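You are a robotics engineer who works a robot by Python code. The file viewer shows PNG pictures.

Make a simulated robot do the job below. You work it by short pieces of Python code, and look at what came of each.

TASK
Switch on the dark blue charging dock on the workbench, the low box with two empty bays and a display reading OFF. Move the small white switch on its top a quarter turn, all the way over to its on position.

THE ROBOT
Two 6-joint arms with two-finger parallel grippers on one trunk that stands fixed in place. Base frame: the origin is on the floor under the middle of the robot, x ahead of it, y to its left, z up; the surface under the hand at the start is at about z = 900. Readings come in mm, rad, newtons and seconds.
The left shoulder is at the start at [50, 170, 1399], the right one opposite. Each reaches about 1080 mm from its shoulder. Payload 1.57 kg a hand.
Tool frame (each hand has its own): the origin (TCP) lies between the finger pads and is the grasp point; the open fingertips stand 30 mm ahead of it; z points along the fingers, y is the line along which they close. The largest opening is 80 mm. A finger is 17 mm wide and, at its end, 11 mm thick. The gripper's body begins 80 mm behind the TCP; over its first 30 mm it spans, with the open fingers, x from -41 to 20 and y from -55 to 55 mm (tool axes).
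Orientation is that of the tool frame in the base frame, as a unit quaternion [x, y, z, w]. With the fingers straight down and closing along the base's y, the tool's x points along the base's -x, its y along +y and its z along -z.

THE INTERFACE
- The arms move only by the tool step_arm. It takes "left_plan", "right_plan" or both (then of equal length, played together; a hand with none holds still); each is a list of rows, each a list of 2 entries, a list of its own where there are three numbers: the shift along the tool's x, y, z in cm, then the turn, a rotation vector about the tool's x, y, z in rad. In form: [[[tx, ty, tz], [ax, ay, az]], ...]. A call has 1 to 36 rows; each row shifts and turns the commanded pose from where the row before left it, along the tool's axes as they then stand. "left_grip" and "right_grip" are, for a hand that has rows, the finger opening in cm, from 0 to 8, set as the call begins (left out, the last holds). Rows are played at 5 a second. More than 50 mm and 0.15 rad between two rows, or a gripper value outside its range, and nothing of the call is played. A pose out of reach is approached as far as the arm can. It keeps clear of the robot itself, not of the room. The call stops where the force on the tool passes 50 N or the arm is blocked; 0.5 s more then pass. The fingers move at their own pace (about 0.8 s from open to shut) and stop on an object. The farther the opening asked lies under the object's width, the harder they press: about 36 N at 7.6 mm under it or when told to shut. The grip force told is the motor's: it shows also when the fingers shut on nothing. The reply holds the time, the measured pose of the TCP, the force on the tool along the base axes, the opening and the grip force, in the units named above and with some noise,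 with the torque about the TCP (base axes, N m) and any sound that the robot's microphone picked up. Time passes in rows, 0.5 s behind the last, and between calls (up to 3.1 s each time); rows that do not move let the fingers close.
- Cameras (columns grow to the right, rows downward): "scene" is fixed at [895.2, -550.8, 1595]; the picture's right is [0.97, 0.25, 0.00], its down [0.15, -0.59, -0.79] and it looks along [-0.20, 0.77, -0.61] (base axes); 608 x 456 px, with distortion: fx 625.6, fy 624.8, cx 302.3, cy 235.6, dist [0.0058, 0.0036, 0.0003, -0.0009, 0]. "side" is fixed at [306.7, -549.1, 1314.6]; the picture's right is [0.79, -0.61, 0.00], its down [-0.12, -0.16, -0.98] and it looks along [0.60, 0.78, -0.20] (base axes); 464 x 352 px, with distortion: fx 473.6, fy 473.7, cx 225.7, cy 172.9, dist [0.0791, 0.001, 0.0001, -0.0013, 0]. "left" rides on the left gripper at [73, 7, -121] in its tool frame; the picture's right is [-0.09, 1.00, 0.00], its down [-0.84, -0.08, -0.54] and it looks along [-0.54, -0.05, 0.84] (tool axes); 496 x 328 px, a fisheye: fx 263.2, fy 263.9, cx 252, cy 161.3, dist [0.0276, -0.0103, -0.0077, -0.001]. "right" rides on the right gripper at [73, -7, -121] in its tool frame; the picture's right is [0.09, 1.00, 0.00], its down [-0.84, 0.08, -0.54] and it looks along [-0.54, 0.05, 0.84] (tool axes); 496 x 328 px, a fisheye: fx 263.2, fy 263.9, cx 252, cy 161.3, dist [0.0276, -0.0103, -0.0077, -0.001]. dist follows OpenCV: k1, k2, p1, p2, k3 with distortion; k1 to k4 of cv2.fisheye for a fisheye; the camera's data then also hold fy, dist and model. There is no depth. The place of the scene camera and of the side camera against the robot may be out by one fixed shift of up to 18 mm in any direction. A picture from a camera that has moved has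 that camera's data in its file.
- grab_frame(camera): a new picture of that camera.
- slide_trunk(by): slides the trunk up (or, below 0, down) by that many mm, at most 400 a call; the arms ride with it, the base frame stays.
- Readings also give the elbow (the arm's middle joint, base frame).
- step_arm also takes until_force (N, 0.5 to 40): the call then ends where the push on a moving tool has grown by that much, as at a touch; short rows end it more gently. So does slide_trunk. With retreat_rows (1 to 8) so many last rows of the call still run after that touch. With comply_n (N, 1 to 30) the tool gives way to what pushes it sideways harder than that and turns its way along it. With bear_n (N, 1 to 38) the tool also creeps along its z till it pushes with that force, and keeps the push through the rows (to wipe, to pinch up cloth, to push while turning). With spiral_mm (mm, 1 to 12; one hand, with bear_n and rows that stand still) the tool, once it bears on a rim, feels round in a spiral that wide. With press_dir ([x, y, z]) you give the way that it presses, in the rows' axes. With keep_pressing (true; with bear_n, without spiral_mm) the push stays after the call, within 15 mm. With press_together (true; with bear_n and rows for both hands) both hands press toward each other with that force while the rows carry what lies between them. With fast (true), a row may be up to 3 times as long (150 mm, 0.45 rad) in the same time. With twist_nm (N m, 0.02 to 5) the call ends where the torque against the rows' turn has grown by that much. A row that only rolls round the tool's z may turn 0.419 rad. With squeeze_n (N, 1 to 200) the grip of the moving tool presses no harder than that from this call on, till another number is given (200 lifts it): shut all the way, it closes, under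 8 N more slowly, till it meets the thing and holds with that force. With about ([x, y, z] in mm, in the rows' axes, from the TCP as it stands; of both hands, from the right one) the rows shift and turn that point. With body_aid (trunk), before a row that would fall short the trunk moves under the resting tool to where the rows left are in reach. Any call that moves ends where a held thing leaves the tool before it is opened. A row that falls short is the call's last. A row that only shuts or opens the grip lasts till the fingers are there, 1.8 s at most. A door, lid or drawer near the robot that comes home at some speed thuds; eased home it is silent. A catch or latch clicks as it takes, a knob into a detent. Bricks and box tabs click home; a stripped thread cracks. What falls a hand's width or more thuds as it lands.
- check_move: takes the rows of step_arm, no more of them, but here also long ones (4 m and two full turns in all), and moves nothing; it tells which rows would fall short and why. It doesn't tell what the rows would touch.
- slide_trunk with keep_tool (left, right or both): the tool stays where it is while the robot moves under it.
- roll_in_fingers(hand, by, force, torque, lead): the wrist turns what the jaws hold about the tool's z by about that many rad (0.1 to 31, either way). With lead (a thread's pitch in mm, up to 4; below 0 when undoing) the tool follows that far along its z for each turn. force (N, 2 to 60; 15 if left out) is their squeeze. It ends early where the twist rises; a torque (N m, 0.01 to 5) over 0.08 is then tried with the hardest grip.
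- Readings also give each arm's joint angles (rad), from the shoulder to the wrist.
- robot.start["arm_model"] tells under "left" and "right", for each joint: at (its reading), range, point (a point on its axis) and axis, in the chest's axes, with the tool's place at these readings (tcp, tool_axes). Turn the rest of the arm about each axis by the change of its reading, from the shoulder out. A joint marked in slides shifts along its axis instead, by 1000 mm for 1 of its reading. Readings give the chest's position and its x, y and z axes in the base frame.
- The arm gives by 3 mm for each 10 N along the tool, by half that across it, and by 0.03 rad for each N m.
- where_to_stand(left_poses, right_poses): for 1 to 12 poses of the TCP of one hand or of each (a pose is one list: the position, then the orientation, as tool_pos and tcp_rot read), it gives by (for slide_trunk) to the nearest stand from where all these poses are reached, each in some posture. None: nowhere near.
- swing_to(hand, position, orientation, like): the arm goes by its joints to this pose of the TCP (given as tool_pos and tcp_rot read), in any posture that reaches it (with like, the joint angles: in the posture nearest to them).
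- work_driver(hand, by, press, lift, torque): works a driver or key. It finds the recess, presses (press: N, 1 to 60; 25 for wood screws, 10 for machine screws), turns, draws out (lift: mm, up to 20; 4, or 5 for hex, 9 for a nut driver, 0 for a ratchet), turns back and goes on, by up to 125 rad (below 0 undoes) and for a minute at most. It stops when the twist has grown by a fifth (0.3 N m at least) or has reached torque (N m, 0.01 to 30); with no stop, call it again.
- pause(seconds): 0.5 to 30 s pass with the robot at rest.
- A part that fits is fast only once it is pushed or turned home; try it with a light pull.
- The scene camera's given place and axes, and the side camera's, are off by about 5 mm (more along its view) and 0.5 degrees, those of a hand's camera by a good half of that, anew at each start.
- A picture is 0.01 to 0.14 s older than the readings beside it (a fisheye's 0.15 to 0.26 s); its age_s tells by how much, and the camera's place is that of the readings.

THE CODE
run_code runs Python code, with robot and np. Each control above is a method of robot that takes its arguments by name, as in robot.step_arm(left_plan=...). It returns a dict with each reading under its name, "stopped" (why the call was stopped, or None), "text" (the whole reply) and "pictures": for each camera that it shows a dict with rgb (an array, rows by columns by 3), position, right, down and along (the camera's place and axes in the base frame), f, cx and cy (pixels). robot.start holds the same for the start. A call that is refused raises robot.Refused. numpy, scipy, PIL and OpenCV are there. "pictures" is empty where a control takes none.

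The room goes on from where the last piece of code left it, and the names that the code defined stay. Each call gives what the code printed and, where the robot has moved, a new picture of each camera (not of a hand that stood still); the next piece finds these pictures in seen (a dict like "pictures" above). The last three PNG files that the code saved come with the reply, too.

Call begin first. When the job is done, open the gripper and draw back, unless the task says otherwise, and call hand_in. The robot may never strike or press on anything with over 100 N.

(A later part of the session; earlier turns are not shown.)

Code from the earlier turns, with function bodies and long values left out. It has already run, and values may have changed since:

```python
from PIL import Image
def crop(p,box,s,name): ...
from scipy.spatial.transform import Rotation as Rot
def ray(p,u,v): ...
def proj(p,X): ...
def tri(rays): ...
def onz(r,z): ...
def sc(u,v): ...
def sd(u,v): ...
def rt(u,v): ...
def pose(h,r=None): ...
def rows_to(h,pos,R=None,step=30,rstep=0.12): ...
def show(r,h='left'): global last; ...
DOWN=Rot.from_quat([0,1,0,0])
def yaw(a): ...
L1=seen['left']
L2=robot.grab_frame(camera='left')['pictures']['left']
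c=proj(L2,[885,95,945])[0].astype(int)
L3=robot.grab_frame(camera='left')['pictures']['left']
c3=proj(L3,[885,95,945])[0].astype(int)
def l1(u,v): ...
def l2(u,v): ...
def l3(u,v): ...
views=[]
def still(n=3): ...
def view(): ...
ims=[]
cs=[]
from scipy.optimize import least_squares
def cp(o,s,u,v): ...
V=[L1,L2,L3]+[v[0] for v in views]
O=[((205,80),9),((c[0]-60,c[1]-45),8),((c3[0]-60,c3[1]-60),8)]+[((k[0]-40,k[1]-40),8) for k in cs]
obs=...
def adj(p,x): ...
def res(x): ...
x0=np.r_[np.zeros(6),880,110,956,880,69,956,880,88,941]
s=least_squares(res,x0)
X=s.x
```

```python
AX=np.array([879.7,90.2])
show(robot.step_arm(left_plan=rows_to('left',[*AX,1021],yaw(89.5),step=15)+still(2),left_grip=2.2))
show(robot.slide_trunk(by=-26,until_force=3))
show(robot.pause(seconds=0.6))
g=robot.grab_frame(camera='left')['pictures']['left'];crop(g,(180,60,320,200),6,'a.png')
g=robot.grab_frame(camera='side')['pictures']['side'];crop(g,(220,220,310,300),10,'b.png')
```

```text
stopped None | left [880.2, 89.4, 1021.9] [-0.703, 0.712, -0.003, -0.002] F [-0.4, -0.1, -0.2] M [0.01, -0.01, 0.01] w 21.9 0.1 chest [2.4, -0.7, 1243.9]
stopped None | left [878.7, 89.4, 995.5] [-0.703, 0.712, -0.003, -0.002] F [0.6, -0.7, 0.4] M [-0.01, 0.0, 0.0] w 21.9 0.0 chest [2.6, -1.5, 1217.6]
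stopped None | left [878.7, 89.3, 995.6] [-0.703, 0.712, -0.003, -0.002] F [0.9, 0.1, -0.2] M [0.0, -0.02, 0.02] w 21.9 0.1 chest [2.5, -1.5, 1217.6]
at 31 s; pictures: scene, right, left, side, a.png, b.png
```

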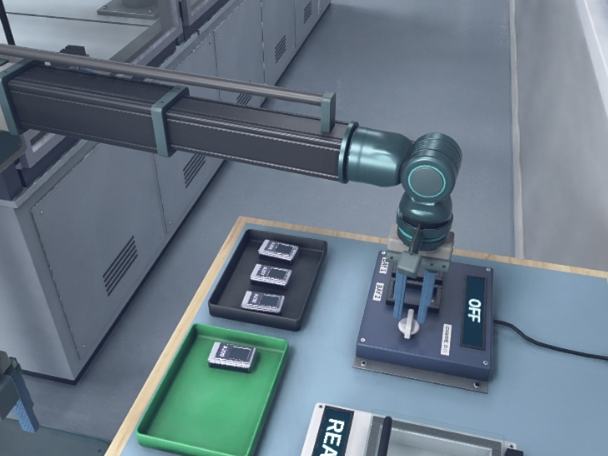

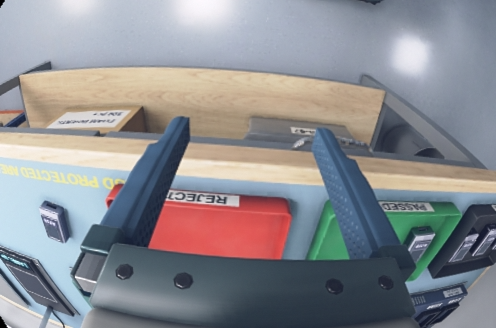

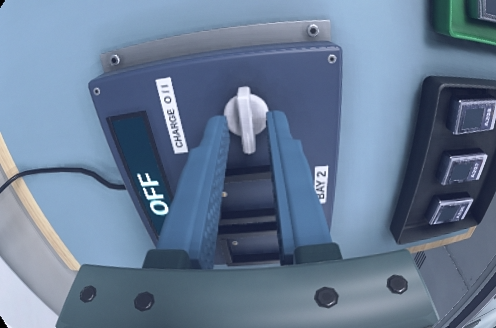

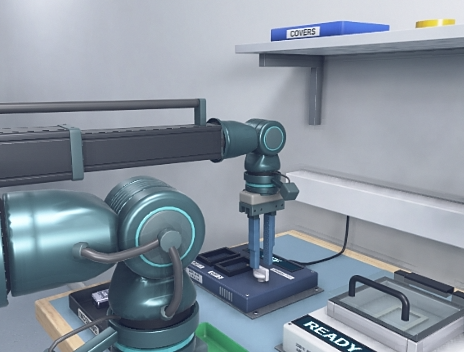

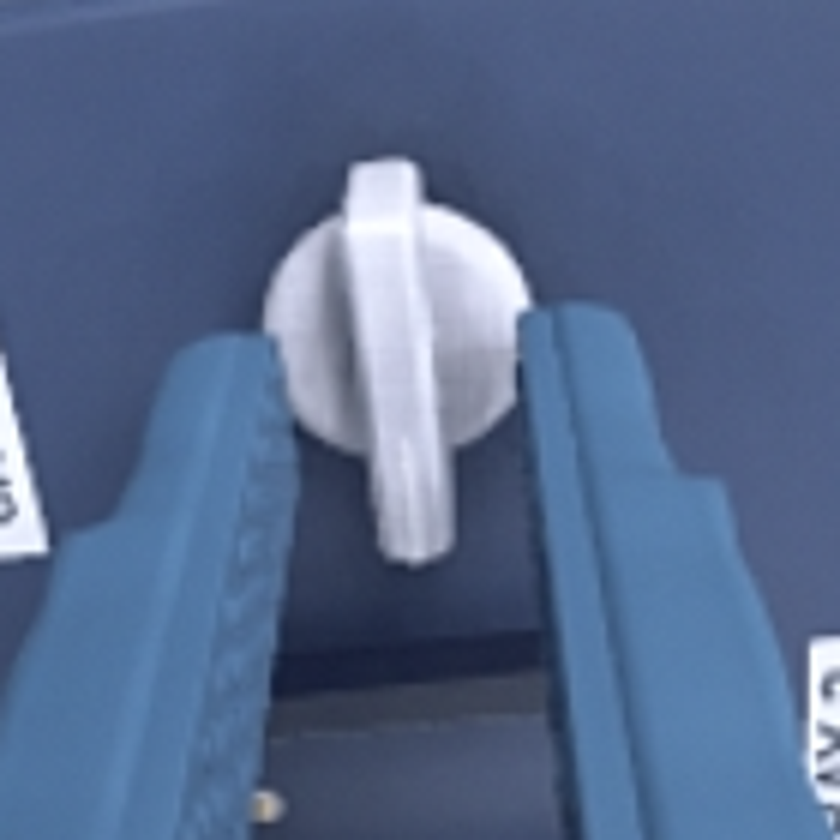

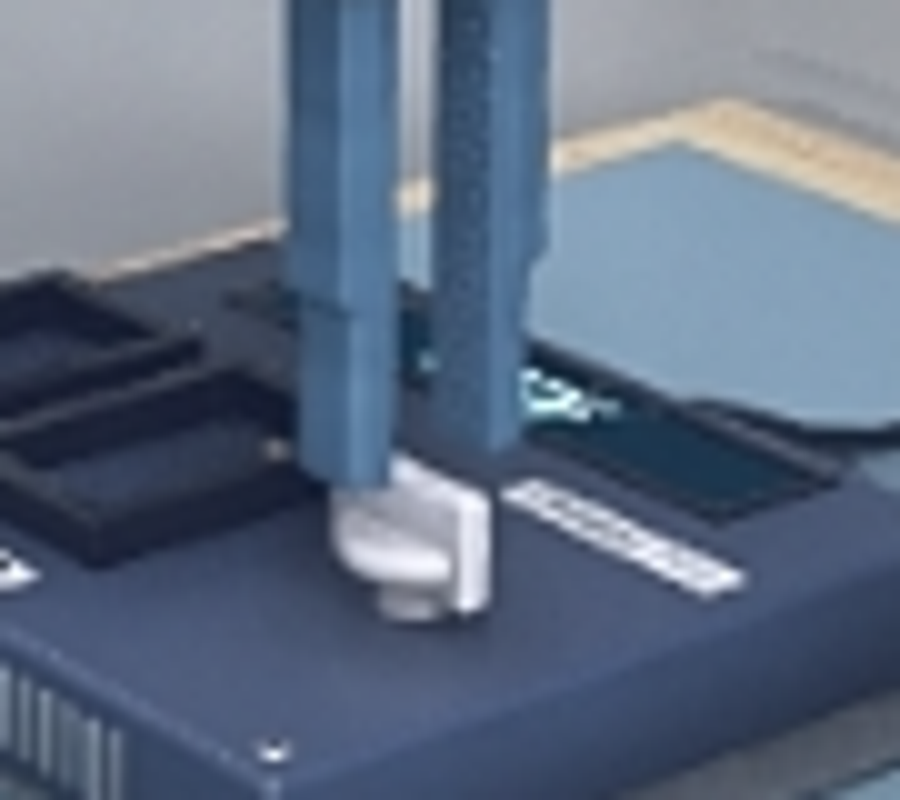

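```python
show(robot.step_arm(left_plan=rows_to('left',[*AX,pose('left')[0][2]],yaw(89.5))+still(2)))
show(robot.slide_trunk(by=-13,until_force=2.5))
for i in range(6):
    r=show(robot.slide_trunk(by=-2.5,until_force=2))
    f=show(robot.pause(seconds=0.5))['left_contact_force']
    if r['stopped'] or f[2]>1.5:break
g=robot.grab_frame(camera='left')['pictures']['left'];crop(g,(180,60,320,200),6,'a.png')
g=robot.grab_frame(camera='side')['pictures']['side'];crop(g,(220,220,310,300),10,'b.png')
```

```text
stopped None | left [879.8, 91.4, 996.5] [-0.706, 0.708, 0.002, 0.0] F [0.3, 0.0, 0.8] M [-0.05, -0.02, 0.02] w 21.9 0.1 chest [2.5, -1.5, 1217.6]
stopped None | left [880.0, 89.6, 982.6] [-0.706, 0.708, 0.002, 0.0] F [-0.2, -0.2, 0.7] M [-0.02, 0.0, -0.01] w 21.9 0.1 chest [1.6, -0.3, 1203.8]
stopped the force on the tool changed by as much as was asked; the commanded pose is now the measured one | left [878.6, 90.9, 982.2] [-0.706, 0.708, 0.002, 0.0] F [0.0, -0.1, 0.1] M [0.0, -0.01, 0.01] w 21.9 0.1 chest [1.4, 0.3, 1203.4]
stopped None | left [878.4, 91.2, 982.3] [-0.706, 0.708, 0.002, 0.0] F [-0.6, 0.2, -0.2] M [0.01, 0.01, -0.03] w 21.9 0.1 chest [1.4, 0.3, 1203.5]
at 35 s; pictures: scene, right, left, side, a.png, b.png
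```

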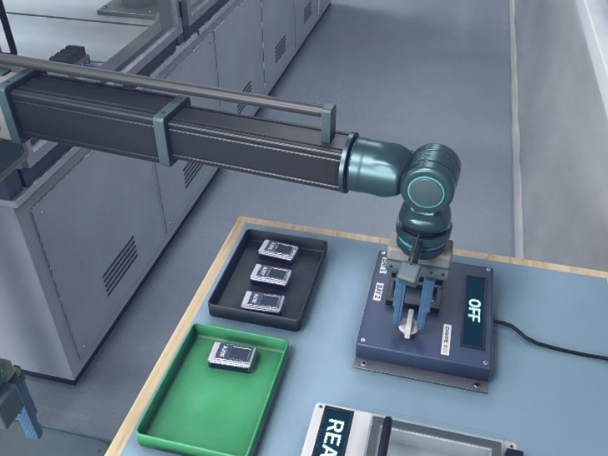

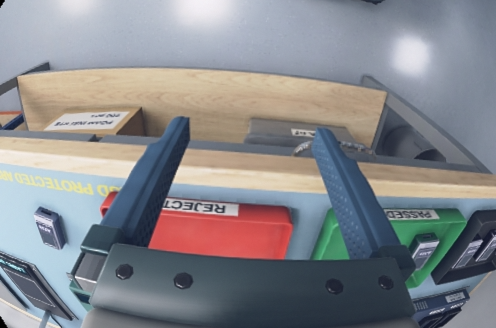

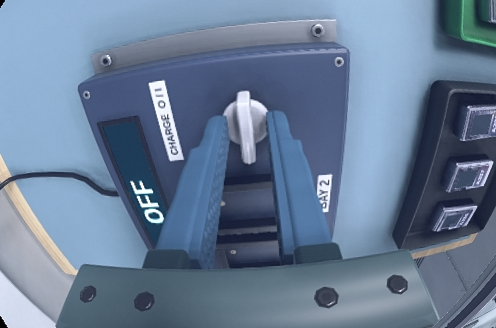

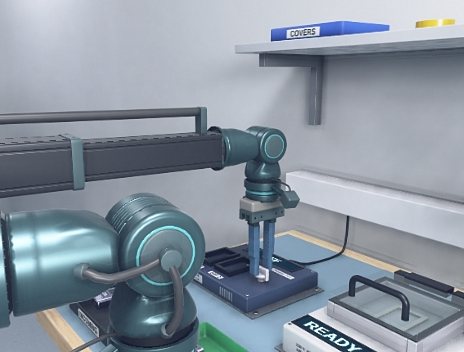

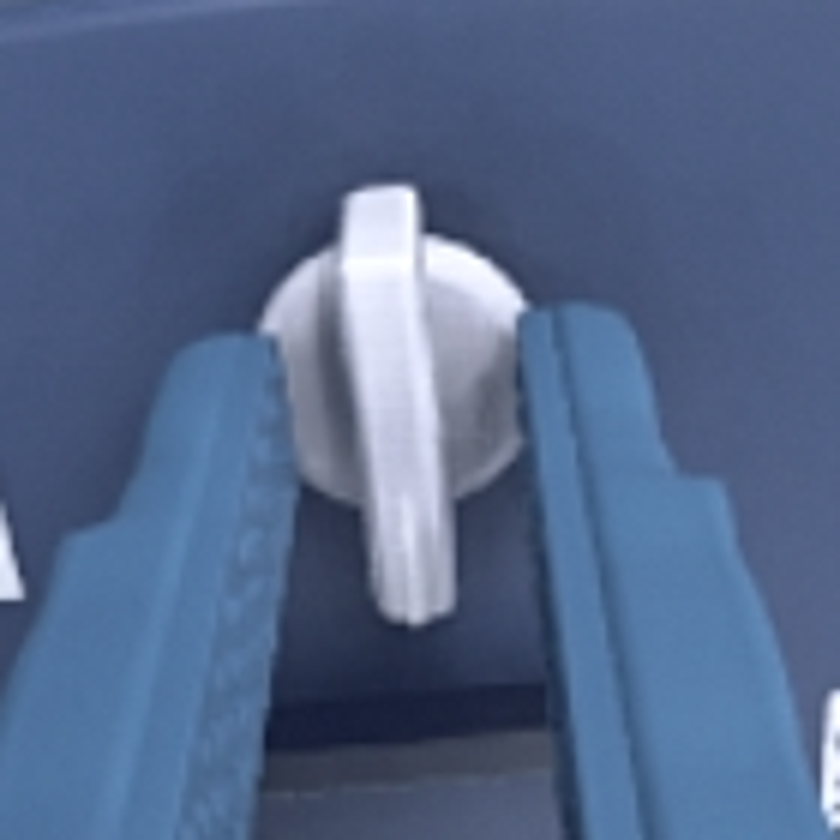

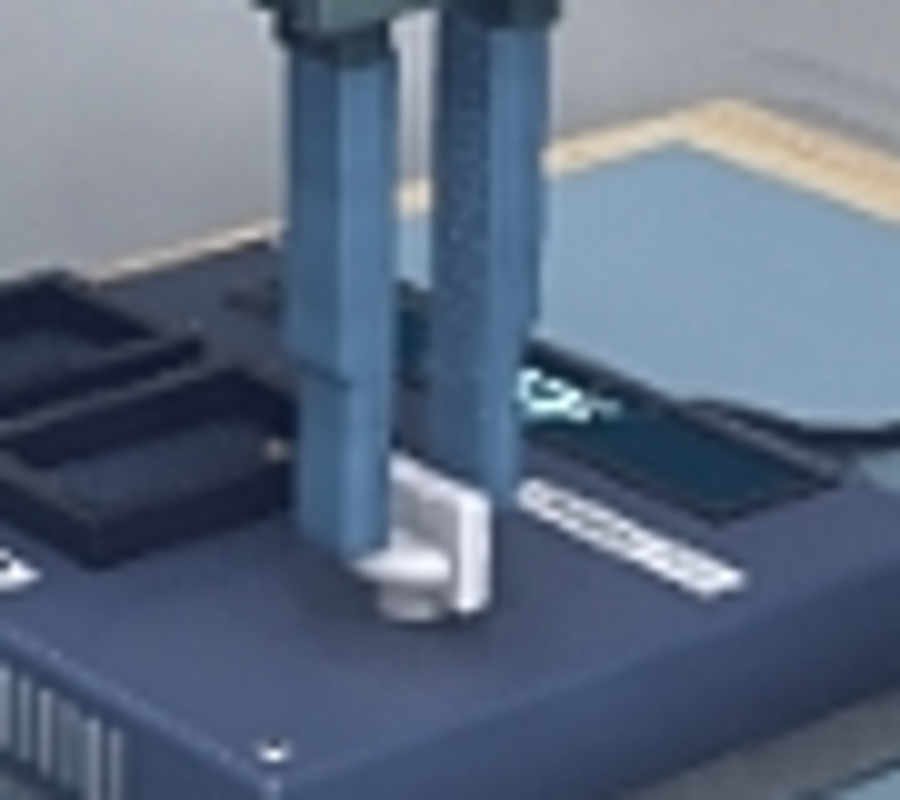

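```python
for i in range(5):
    r=show(robot.slide_trunk(by=-2.5,until_force=3.5))
    f=show(robot.pause(seconds=0.5))['left_contact_force']
    if r['stopped'] or f[2]>1.5:break
g=robot.grab_frame(camera='left')['pictures']['left'];crop(g,(180,60,320,200),6,'a.png')
g=robot.grab_frame(camera='side')['pictures']['side'];crop(g,(220,220,310,300),10,'b.png')
```

```text
stopped the force on the tool changed by as much as was asked; the commanded pose is now the measured one | left [878.3, 91.3, 982.1] [-0.706, 0.708, 0.001, 0.0] F [0.0, 0.4, 2.4] M [0.01, -0.01, 0.06] w 22.0 0.5 chest [1.1, 0.4, 1203.1]
stopped None | left [878.3, 91.3, 982.1] [-0.706, 0.708, 0.002, 0.001] F [0.5, 0.9, 3.1] M [0.0, -0.03, 0.03] w 22.0 0.0 chest [1.1, 0.4, 1203.1]
at 36 s; pictures: scene, side, a.png, b.png
```

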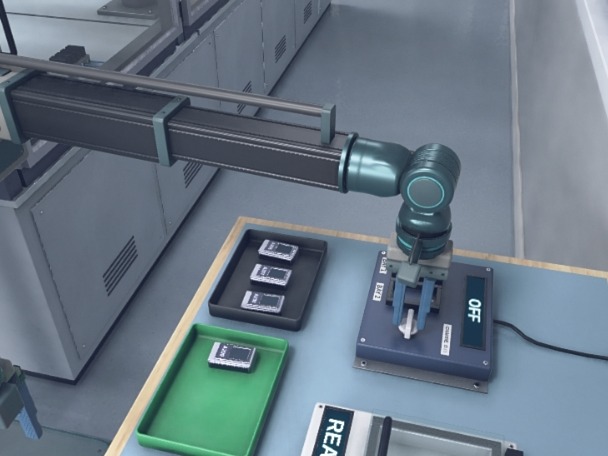

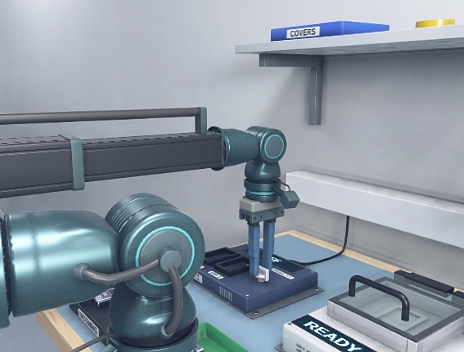

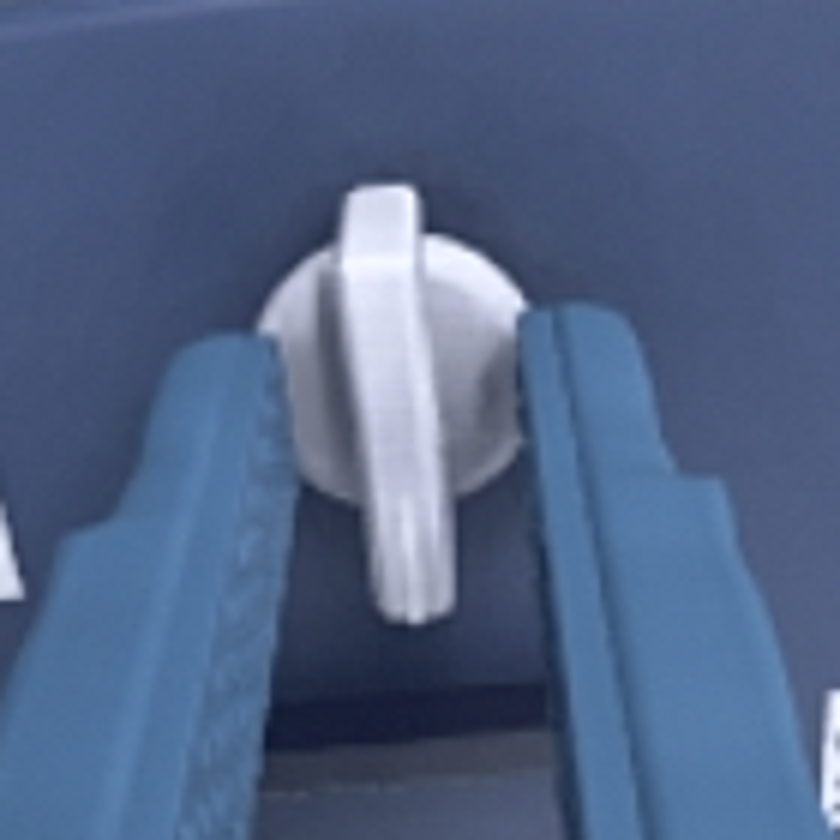

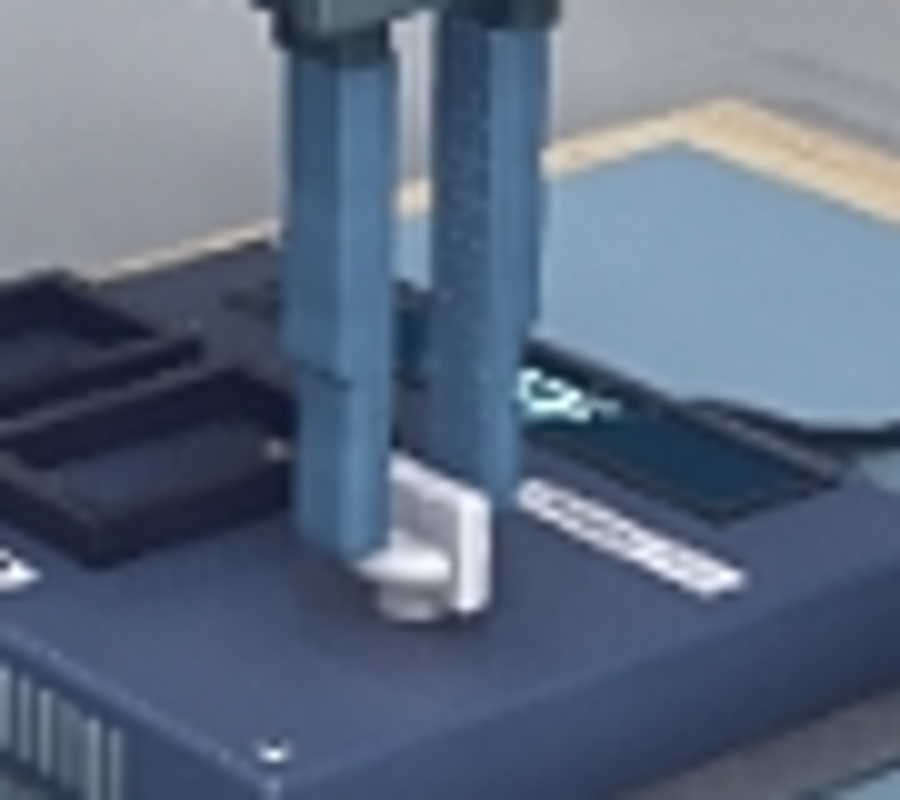

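```python
show(robot.slide_trunk(by=2))
p,_=pose('left')
show(robot.step_arm(left_plan=rows_to('left',[*AX,983.8],yaw(89.5))+still(2)))
r=show(robot.step_arm(left_plan=still(8),left_grip=0,squeeze_n=18))
print(r['text'])
g=robot.grab_frame(camera='left')['pictures']['left'];crop(g,(180,60,320,200),6,'a.png')
g=robot.grab_frame(camera='side')['pictures']['side'];crop(g,(220,220,310,300),10,'b.png')
```

```text
stopped None | left [879.1, 90.0, 983.3] [-0.706, 0.708, 0.002, 0.0] F [0.0, 0.4, 0.5] M [-0.01, 0.01, -0.02] w 21.9 0.1 chest [2.0, -0.5, 1205.4]
stopped None | left [880.4, 90.1, 983.2] [-0.706, 0.708, 0.002, 0.0] F [0.1, 0.4, 0.0] M [0.03, 0.02, 0.02] w 21.9 0.1 chest [2.1, -0.5, 1205.4]
stopped None | left [880.3, 90.5, 983.2] [-0.703, 0.712, 0.0, -0.001] F [-0.2, 2.1, 0.3] M [0.02, 0.0, 0.02] w 8.0 17.4 chest [2.1, -0.3, 1205.4]
clock: 39.9
left_tool_pos: [880.3, 90.5, 983.2]
left_tcp_rot: [-0.703, 0.712, 0.0, -0.001]
left_contact_force: [-0.2, 2.1, 0.3]
left_mean force: [-0.38, 0.76, 0.19]
left_moment: [0.02, 0.0, 0.02]
left_gripper_width: 8.0
left_grasp_force: 17.4
left_joint angles: [-0.094, 0.0, 0.216, 0.216, 0.002, -1.569, 1.653]
left_elbow: [778.4, 101.2, 1202.8]
right_tool_pos: [462.2, -250.8, 984.2]
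right_tcp_rot: [0.0, 1.0, 0.0, -0.001]
right_contact_force: [0.2, -0.3, 0.1]
right_mean force: [0.11, 0.11, -0.02]
right_moment: [0.03, 0.0, 0.02]
right_gripper_width: 79.7
right_grasp_force: 0.2
right_joint angles: [0.192, 0.0, 0.002, 0.017, 0.0, -1.571, -0.192]
right_elbow: [363.5, -232.2, 1205.9]
left joints allow a turn about the tool's z of: [4.538, -1.222]
trunk travel left (down, up): [-711.0, 259.0]
chest position: [2.1, -0.3, 1205.4]
chest axes: [[1.0, 0.0, -0.0014], [0.0, 1.0, 0.0001], [0.0014, -0.0001, 1.0]]
at 40 s; pictures: scene, left, side, a.png, b.png
```

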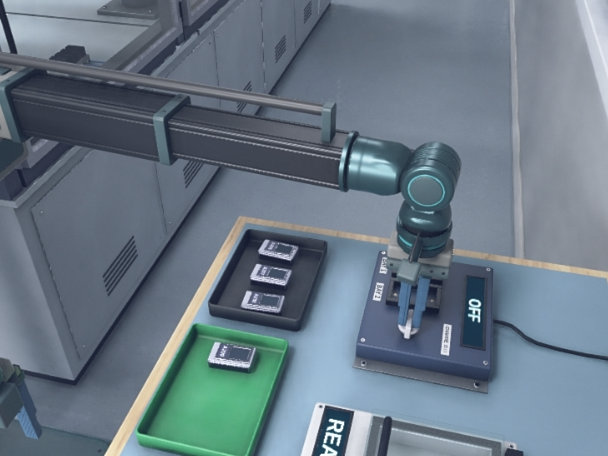

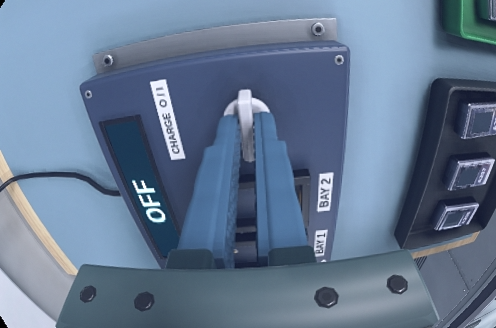

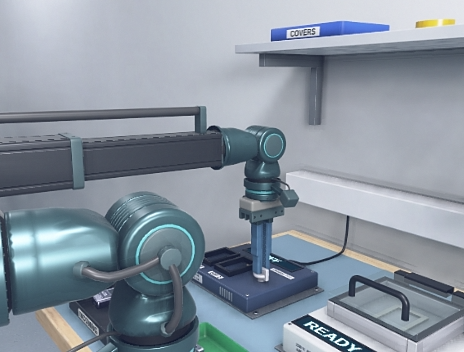

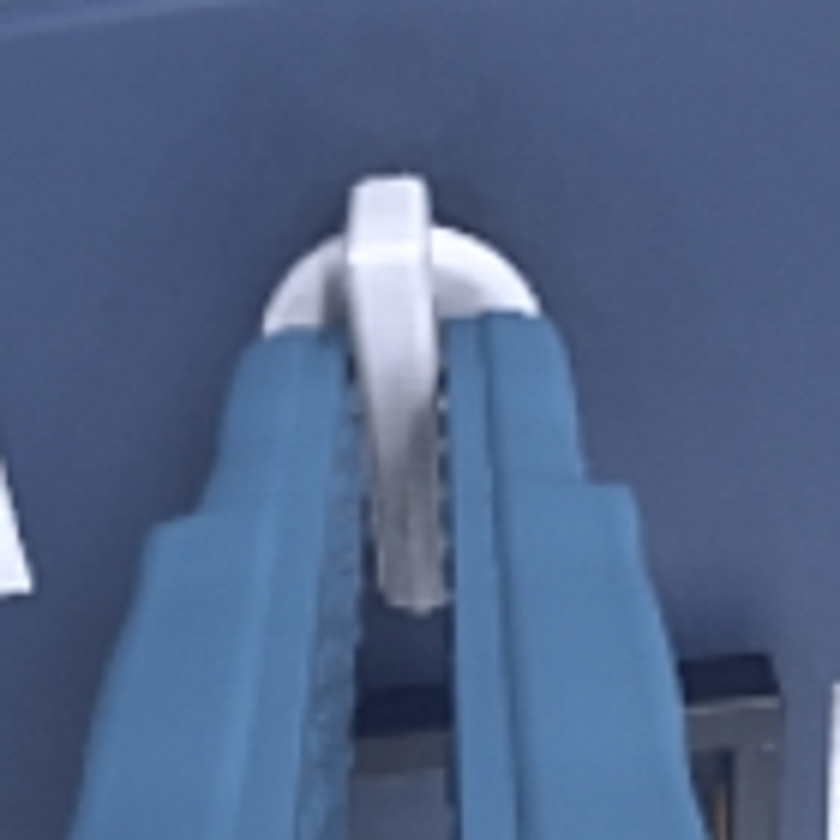

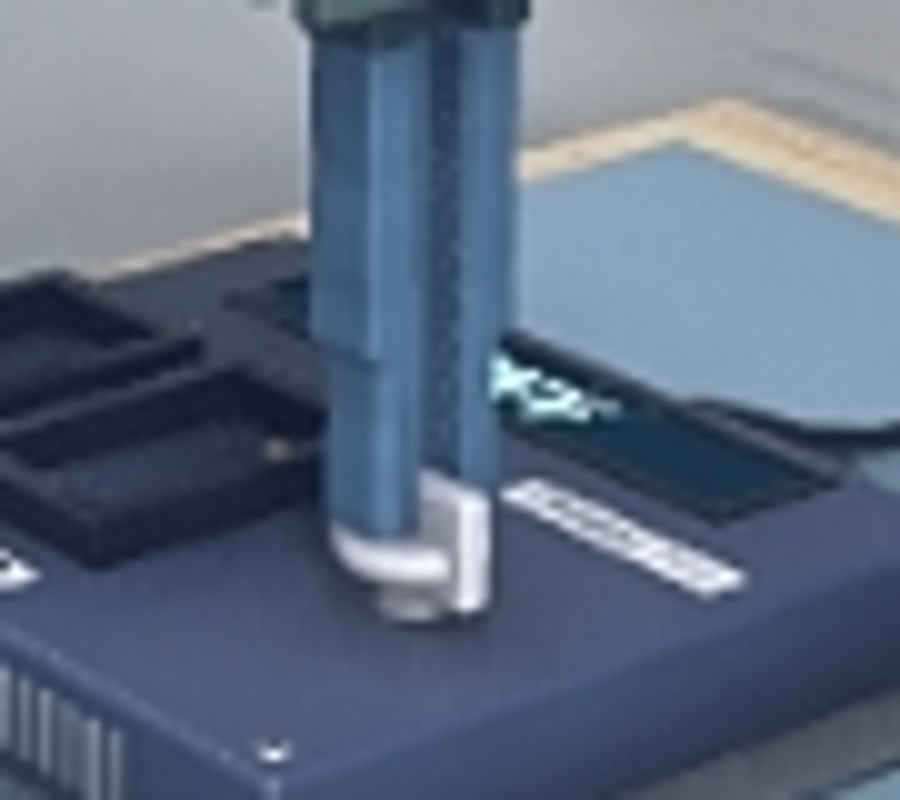

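```python
def yw(r=None):
    _,R=pose('left',r);return float(np.degrees((R*DOWN.inv()).as_rotvec()[2]))
def turn(a,n,tw):
    r=show(robot.step_arm(left_plan=[[[0,0,0],[0,0,a/n]]]*n+still(2),twist_nm=tw));print('   yaw',round(yw(),1),r.get('left_mean force'));return r
r=turn(0.2,8,0.2)
print(r['text'])
g=robot.grab_frame(camera='left')['pictures']['left'];crop(g,(180,60,320,200),6,'a.png')
```

```text
stopped None | left [880.6, 90.5, 983.2] [-0.631, 0.775, -0.001, 0.0] F [0.4, 2.3, 1.1] M [-0.03, -0.01, -0.01] w 8.0 17.7 chest [2.0, -0.3, 1205.4]
   yaw 78.3 [0.22, 1.59, 0.91]
clock: 42.0
left_tool_pos: [880.6, 90.5, 983.2]
left_tcp_rot: [-0.631, 0.775, -0.001, 0.0]
left_contact_force: [0.4, 2.3, 1.1]
left_mean force: [0.22, 1.59, 0.91]
left_moment: [-0.03, -0.01, -0.01]
left_gripper_width: 8.0
left_grasp_force: 17.7
left_joint angles: [-0.094, 0.0, 0.216, 0.216, 0.002, -1.571, 1.459]
left_elbow: [778.4, 101.2, 1202.8]
right_tool_pos: [462.2, -250.8, 984.2]
right_tcp_rot: [0.0, 1.0, 0.0, -0.001]
right_contact_force: [-1.0, 0.7, -1.1]
right_mean force: [0.1, 0.2, -0.38]
right_moment: [0.02, 0.01, -0.03]
right_gripper_width: 79.7
right_grasp_force: 0.1
right_joint angles: [0.192, 0.0, 0.002, 0.017, 0.0, -1.571, -0.192]
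right_elbow: [363.5, -232.2, 1205.9]
left joints allow a turn about the tool's z of: [4.363, -1.396]
trunk travel left (down, up): [-711.0, 259.0]
chest position: [2.0, -0.3, 1205.4]
chest axes: [[1.0, 0.0, -0.0014], [0.0, 1.0, 0.0001], [0.0014, -0.0001, 1.0]]
at 42 s; pictures: scene, left, side, a.png
```

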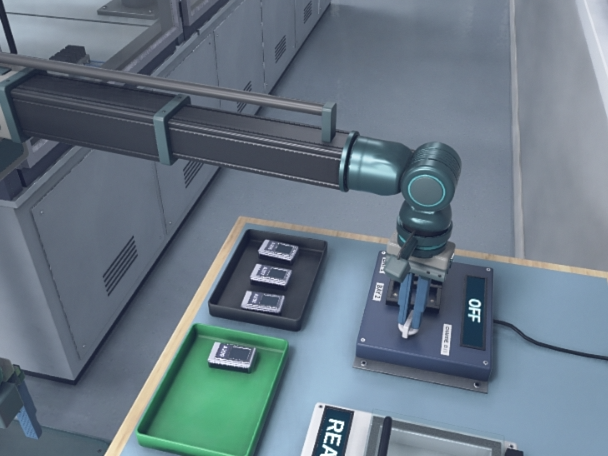

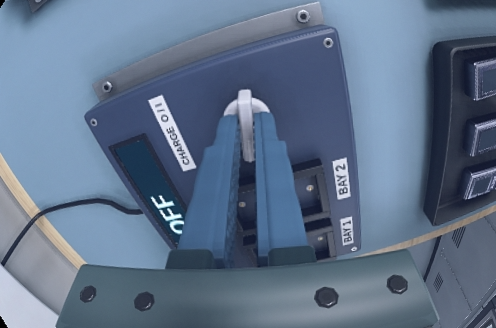

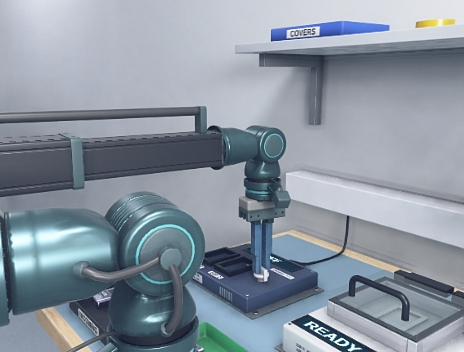

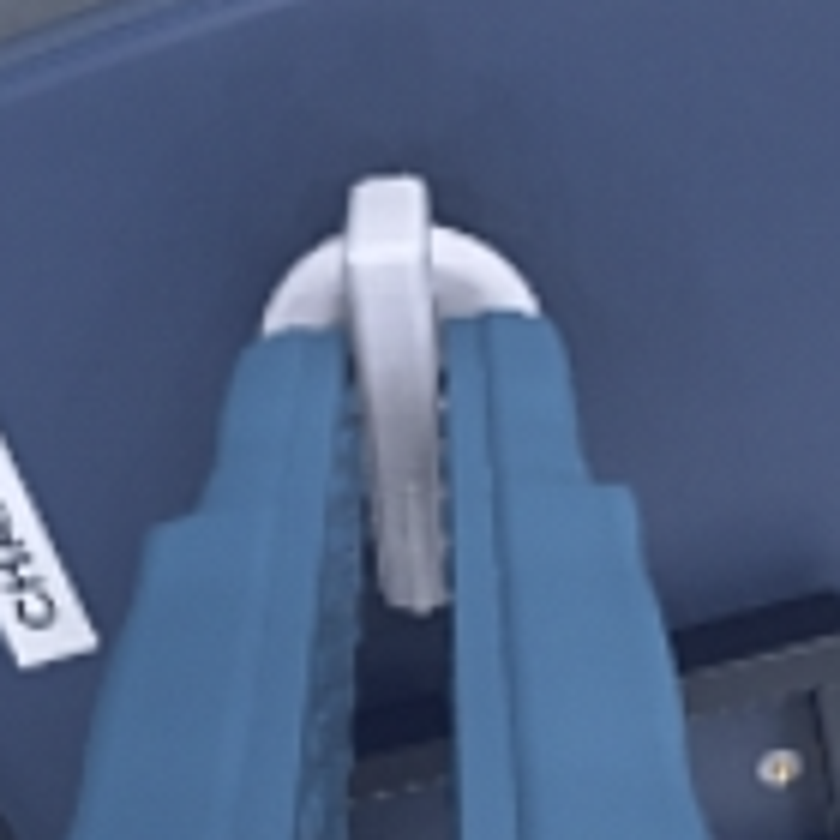

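```python
for a,n in ((0.45,8),(0.45,8),(0.38,10)):
    r=turn(a,n,0.2)
    if r['stopped'] or np.linalg.norm(r['left_contact_force'])>12:break
print(r['text'])
g=robot.grab_frame(camera='left')['pictures']['left'];crop(g,(180,60,320,200),6,'a.png')
```

```text
stopped None | left [881.6, 91.0, 984.2] [-0.442, 0.897, 0.0, -0.001] F [1.3, -2.1, 1.8] M [0.0, -0.04, 0.02] w 8.0 17.9 chest [2.1, -0.7, 1205.4]
   yaw 52.5 [1.74, -1.39, 1.88]
stopped None | left [881.9, 90.6, 984.2] [-0.23, 0.973, -0.001, -0.001] F [4.8, -1.5, 4.9] M [0.0, -0.01, 0.07] w 8.0 17.9 chest [2.1, -0.7, 1205.4]
   yaw 26.6 [4.24, -1.22, 4.76]
stopped None | left [881.4, 90.6, 982.4] [-0.041, 0.999, 0.0, -0.001] F [4.1, -1.1, 4.5] M [0.0, 0.02, 0.0] w 8.0 17.7 chest [2.1, -0.7, 1205.4]
   yaw 4.7 [4.2, -1.67, 4.74]
clock: 48.7
left_tool_pos: [881.4, 90.6, 982.4]
left_tcp_rot: [-0.041, 0.999, 0.0, -0.001]
left_contact_force: [4.1, -1.1, 4.5]
left_mean force: [4.2, -1.67, 4.74]
left_moment: [0.0, 0.02, 0.0]
left_gripper_width: 8.0
left_grasp_force: 17.7
left_joint angles: [-0.094, 0.0, 0.216, 0.216, 0.002, -1.571, 0.178]
left_elbow: [780.0, 101.0, 1203.5]
right_tool_pos: [462.2, -251.1, 984.1]
right_tcp_rot: [0.0, 1.0, 0.0, -0.001]
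right_contact_force: [-0.8, -1.3, -0.2]
right_mean force: [-0.27, -0.28, -0.11]
right_moment: [-0.03, 0.0, 0.04]
right_gripper_width: 79.7
right_grasp_force: 0.1
right_joint angles: [0.192, 0.0, 0.002, 0.017, 0.0, -1.571, -0.192]
right_elbow: [363.5, -232.2, 1205.9]
left joints allow a turn about the tool's z of: [3.142, -2.793]
trunk travel left (down, up): [-711.0, 259.0]
chest position: [2.1, -0.7, 1205.4]
chest axes: [[1.0, 0.0, -0.0014], [0.0, 1.0, 0.0004], [0.0014, -0.0004, 1.0]]
at 49 s; pictures: scene, left, side, a.png
```

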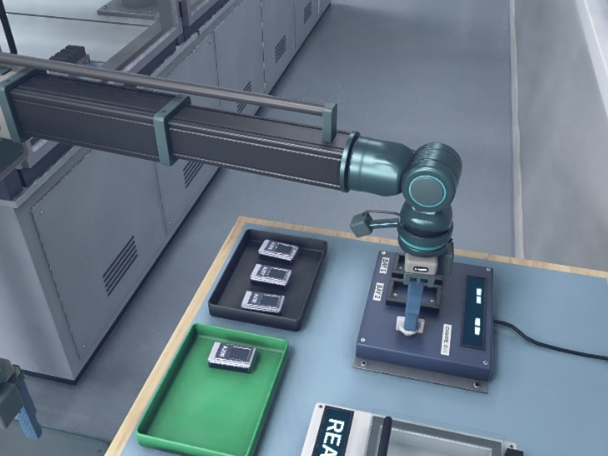

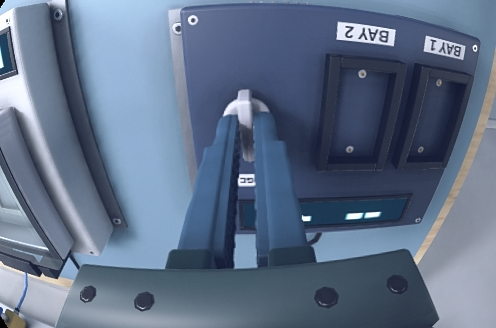

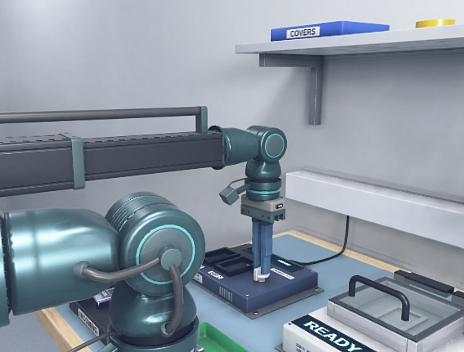

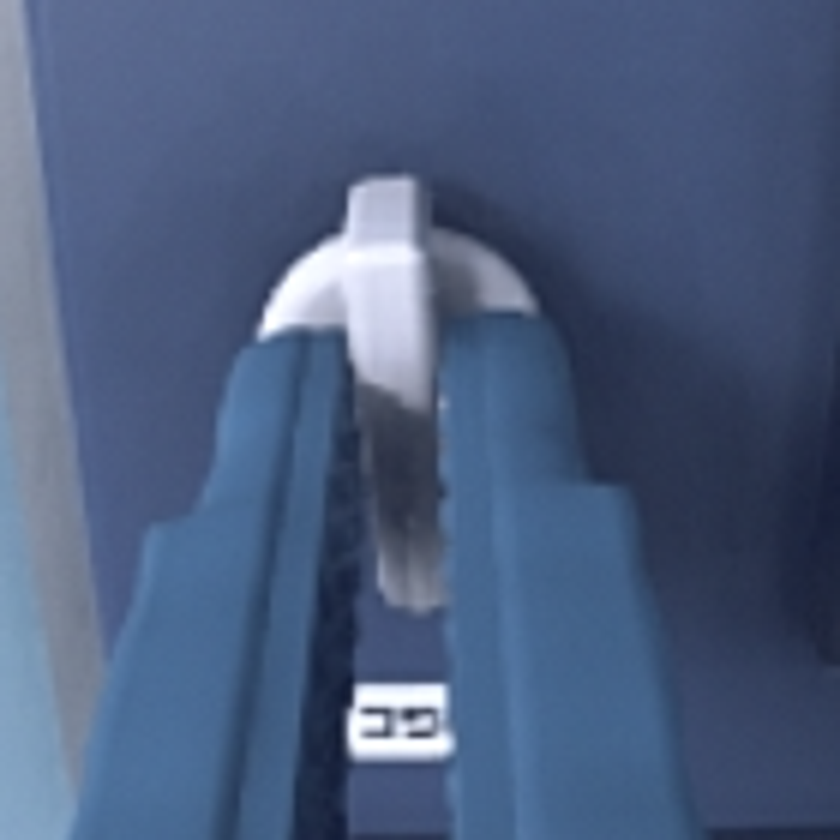

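```python
for i in range(4):
    r=turn(0.04,4,0.12)
    m=np.mean([robot.pause(seconds=0.5)['left_moment'][2] for _ in range(3)]);print('   Mz',m)
    if r['stopped'] or m>0.09:break
g=robot.grab_frame(camera='left')['pictures']['left'];crop(g,(180,60,320,200),6,'a.png')
```

```text
stopped None | left [881.4, 90.5, 982.4] [-0.019, 1.0, 0.0, 0.0] F [5.0, -3.1, 5.2] M [-0.04, 0.03, 0.0] w 8.0 18.0 chest [2.2, -0.9, 1205.4]
   yaw 2.2 [5.57, -2.52, 5.09]
   Mz -0.013333333333333334
stopped None | left [881.4, 90.5, 982.4] [-0.001, 1.0, -0.002, 0.0] F [5.5, -3.8, 5.0] M [-0.01, -0.02, 0.03] w 8.0 17.6 chest [2.2, -0.8, 1205.4]
    heard: click
   yaw 0.1 [5.2, -2.91, 4.67]
   Mz -0.02666666666666667
stopped stopped in row 3 (left hand): the torque grew by the amount asked; the commanded pose is now the measured one | left [881.4, 90.5, 982.4] [0.0, 1.0, -0.001, 0.0] F [2.0, -1.5, 3.1] M [0.08, -0.02, 0.08] w 8.0 17.7 chest [2.0, -0.7, 1205.4]
   yaw 0.0 None
   Mz 0.04
at 57 s; pictures: scene, left, side, a.png
```

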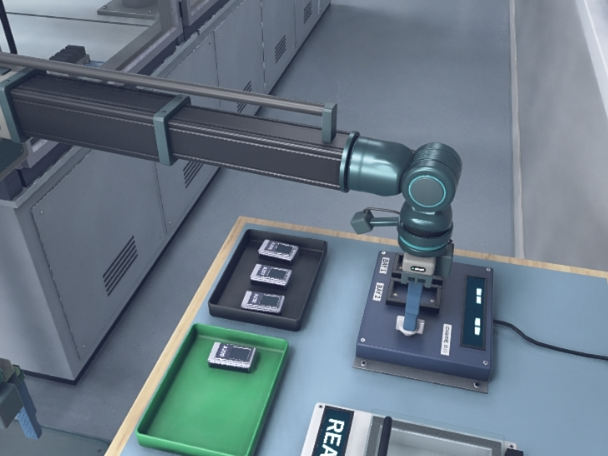

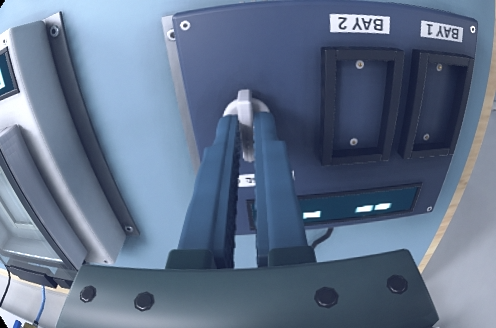

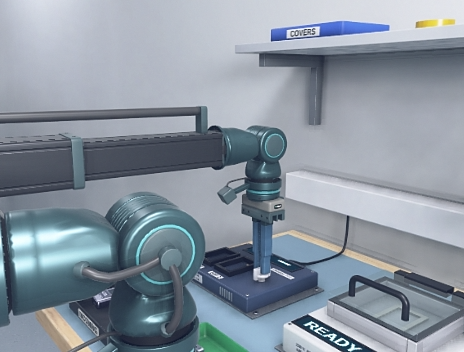

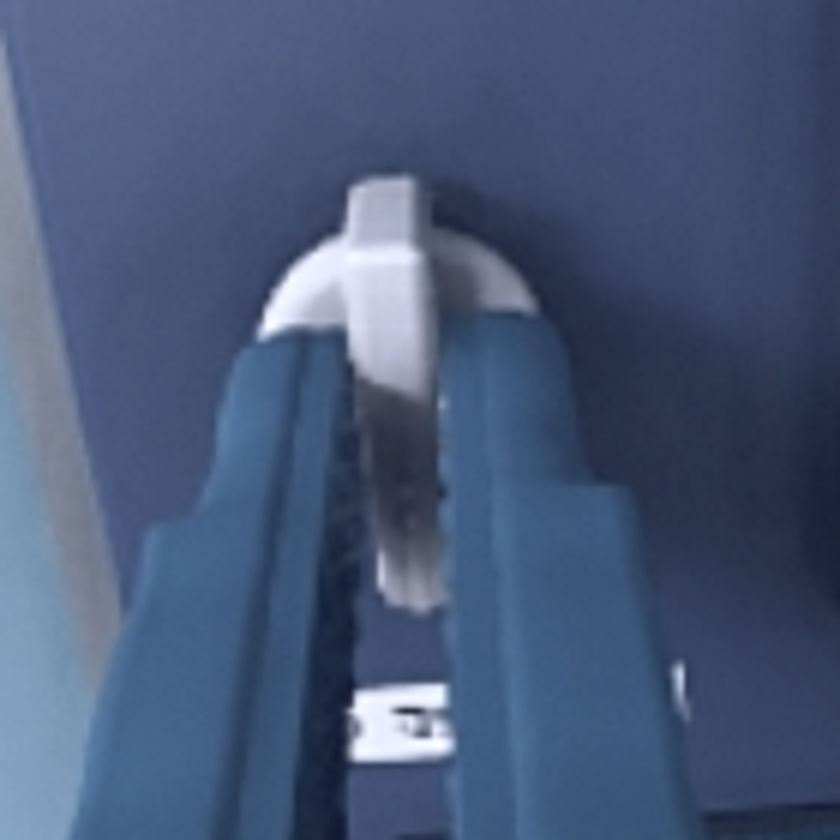

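```python
show(robot.step_arm(left_plan=still(5),left_grip=2.4))
show(robot.slide_trunk(by=40))
show(robot.step_arm(left_plan=still(5),left_grip=8))
show(robot.pause(seconds=1))
g=robot.grab_frame(camera='left')['pictures']['left'];crop(g,(180,50,320,190),6,'a.png')
show(robot.slide_trunk(by=90))
show(robot.step_arm(left_plan=rows_to('left',[700,230,pose('left')[0][2]],DOWN)))
show(robot.pause(seconds=3))
g=robot.grab_frame(camera='scene')['pictures']['scene'];crop(g,(340,235,520,405),5,'b.png')
```

```text
stopped None | left [881.1, 90.9, 982.4] [0.0, 1.0, -0.001, -0.001] F [0.4, -0.6, -0.6] M [-0.01, 0.0, -0.01] w 23.9 0.1 chest [2.1, -0.5, 1205.4]
stopped None | left [882.4, 90.5, 1022.5] [0.0, 1.0, -0.001, -0.001] F [0.5, 0.6, 0.7] M [0.01, 0.01, 0.01] w 23.9 0.0 chest [1.5, -0.9, 1243.4]
stopped None | left [881.0, 90.6, 1023.6] [0.0, 1.0, 0.001, 0.002] F [0.4, -0.4, 0.3] M [-0.01, 0.0, -0.01] w 79.7 0.0 chest [1.4, -0.9, 1243.7]
stopped None | left [881.0, 90.6, 1023.6] [0.0, 1.0, 0.001, 0.002] F [1.0, 0.6, 0.1] M [0.04, 0.0, 0.02] w 79.7 0.1 chest [1.4, -0.9, 1243.7]
stopped None | left [880.0, 90.3, 1113.0] [0.0, 1.0, 0.001, 0.001] F [0.2, 0.6, -0.2] M [-0.03, -0.01, 0.0] w 79.7 0.0 chest [2.6, -0.1, 1334.5]
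stopped None | left [702.0, 231.3, 1113.2] [0.001, 1.0, -0.003, -0.002] F [0.2, -0.4, -1.2] M [0.02, 0.04, -0.02] w 79.7 0.0 chest [2.2, 0.1, 1334.4]
stopped None | left [701.9, 231.2, 1113.2] [0.0, 1.0, -0.002, -0.002] F [-0.7, 0.1, 0.2] M [0.01, 0.01, 0.01] w 79.7 0.0 chest [2.1, 0.2, 1334.4]
at 70 s; pictures: scene, right, left, side, a.png, b.png
```

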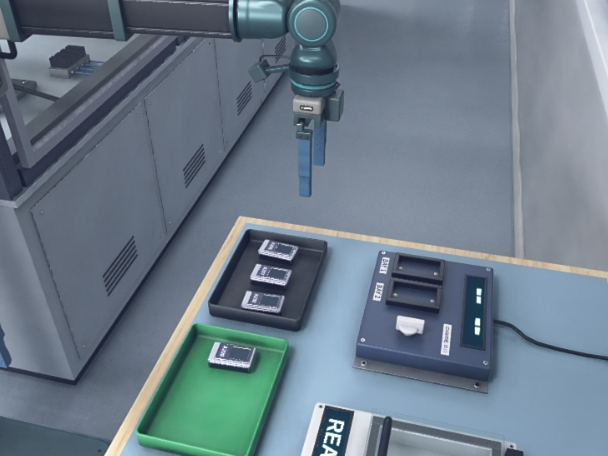

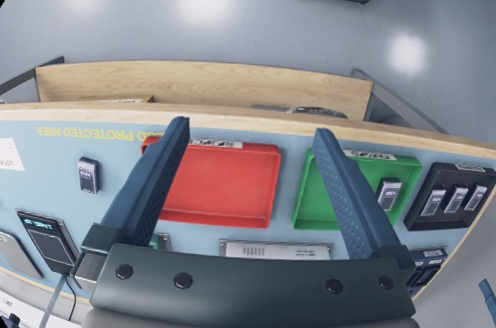

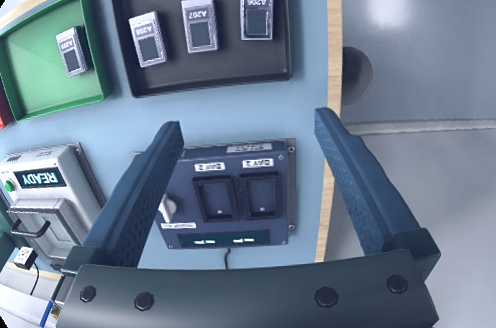

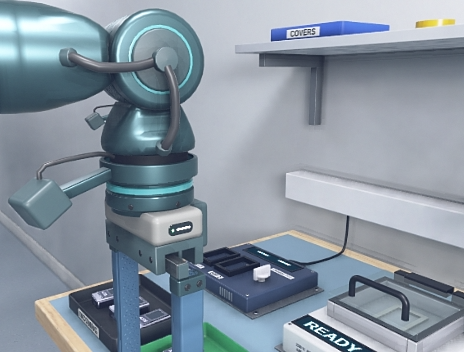

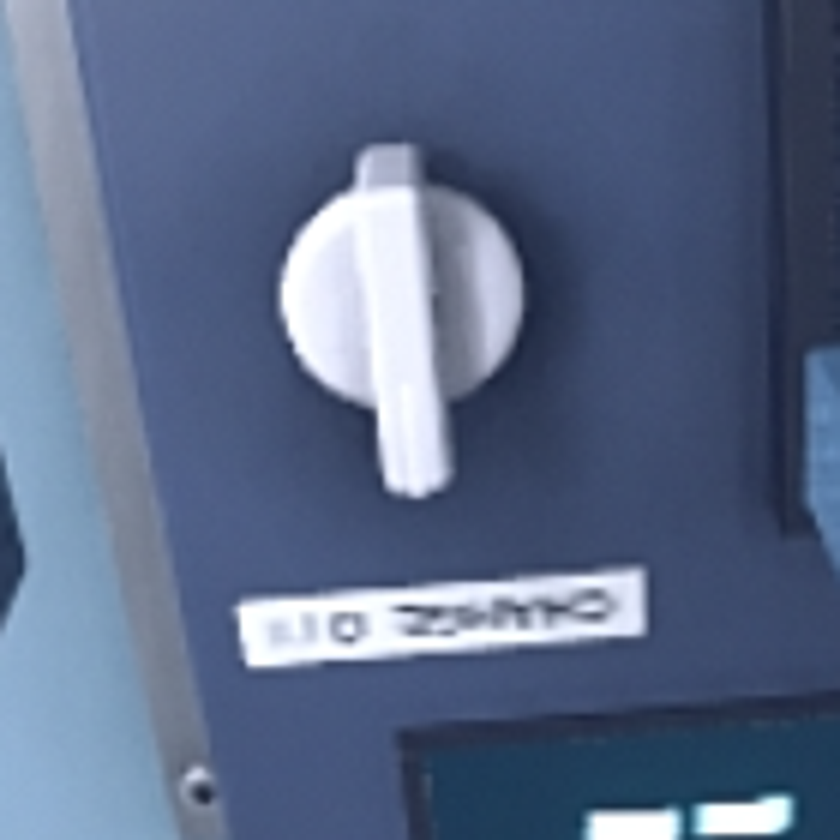

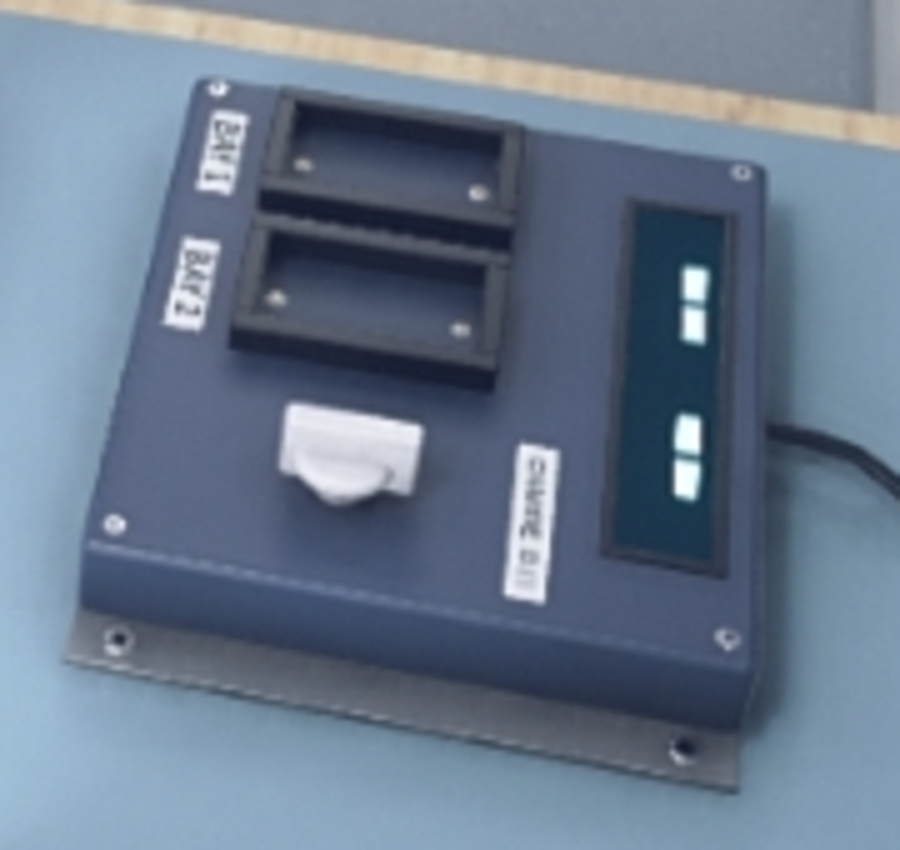

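Request:
hand_in()

```text
Handed in.
```

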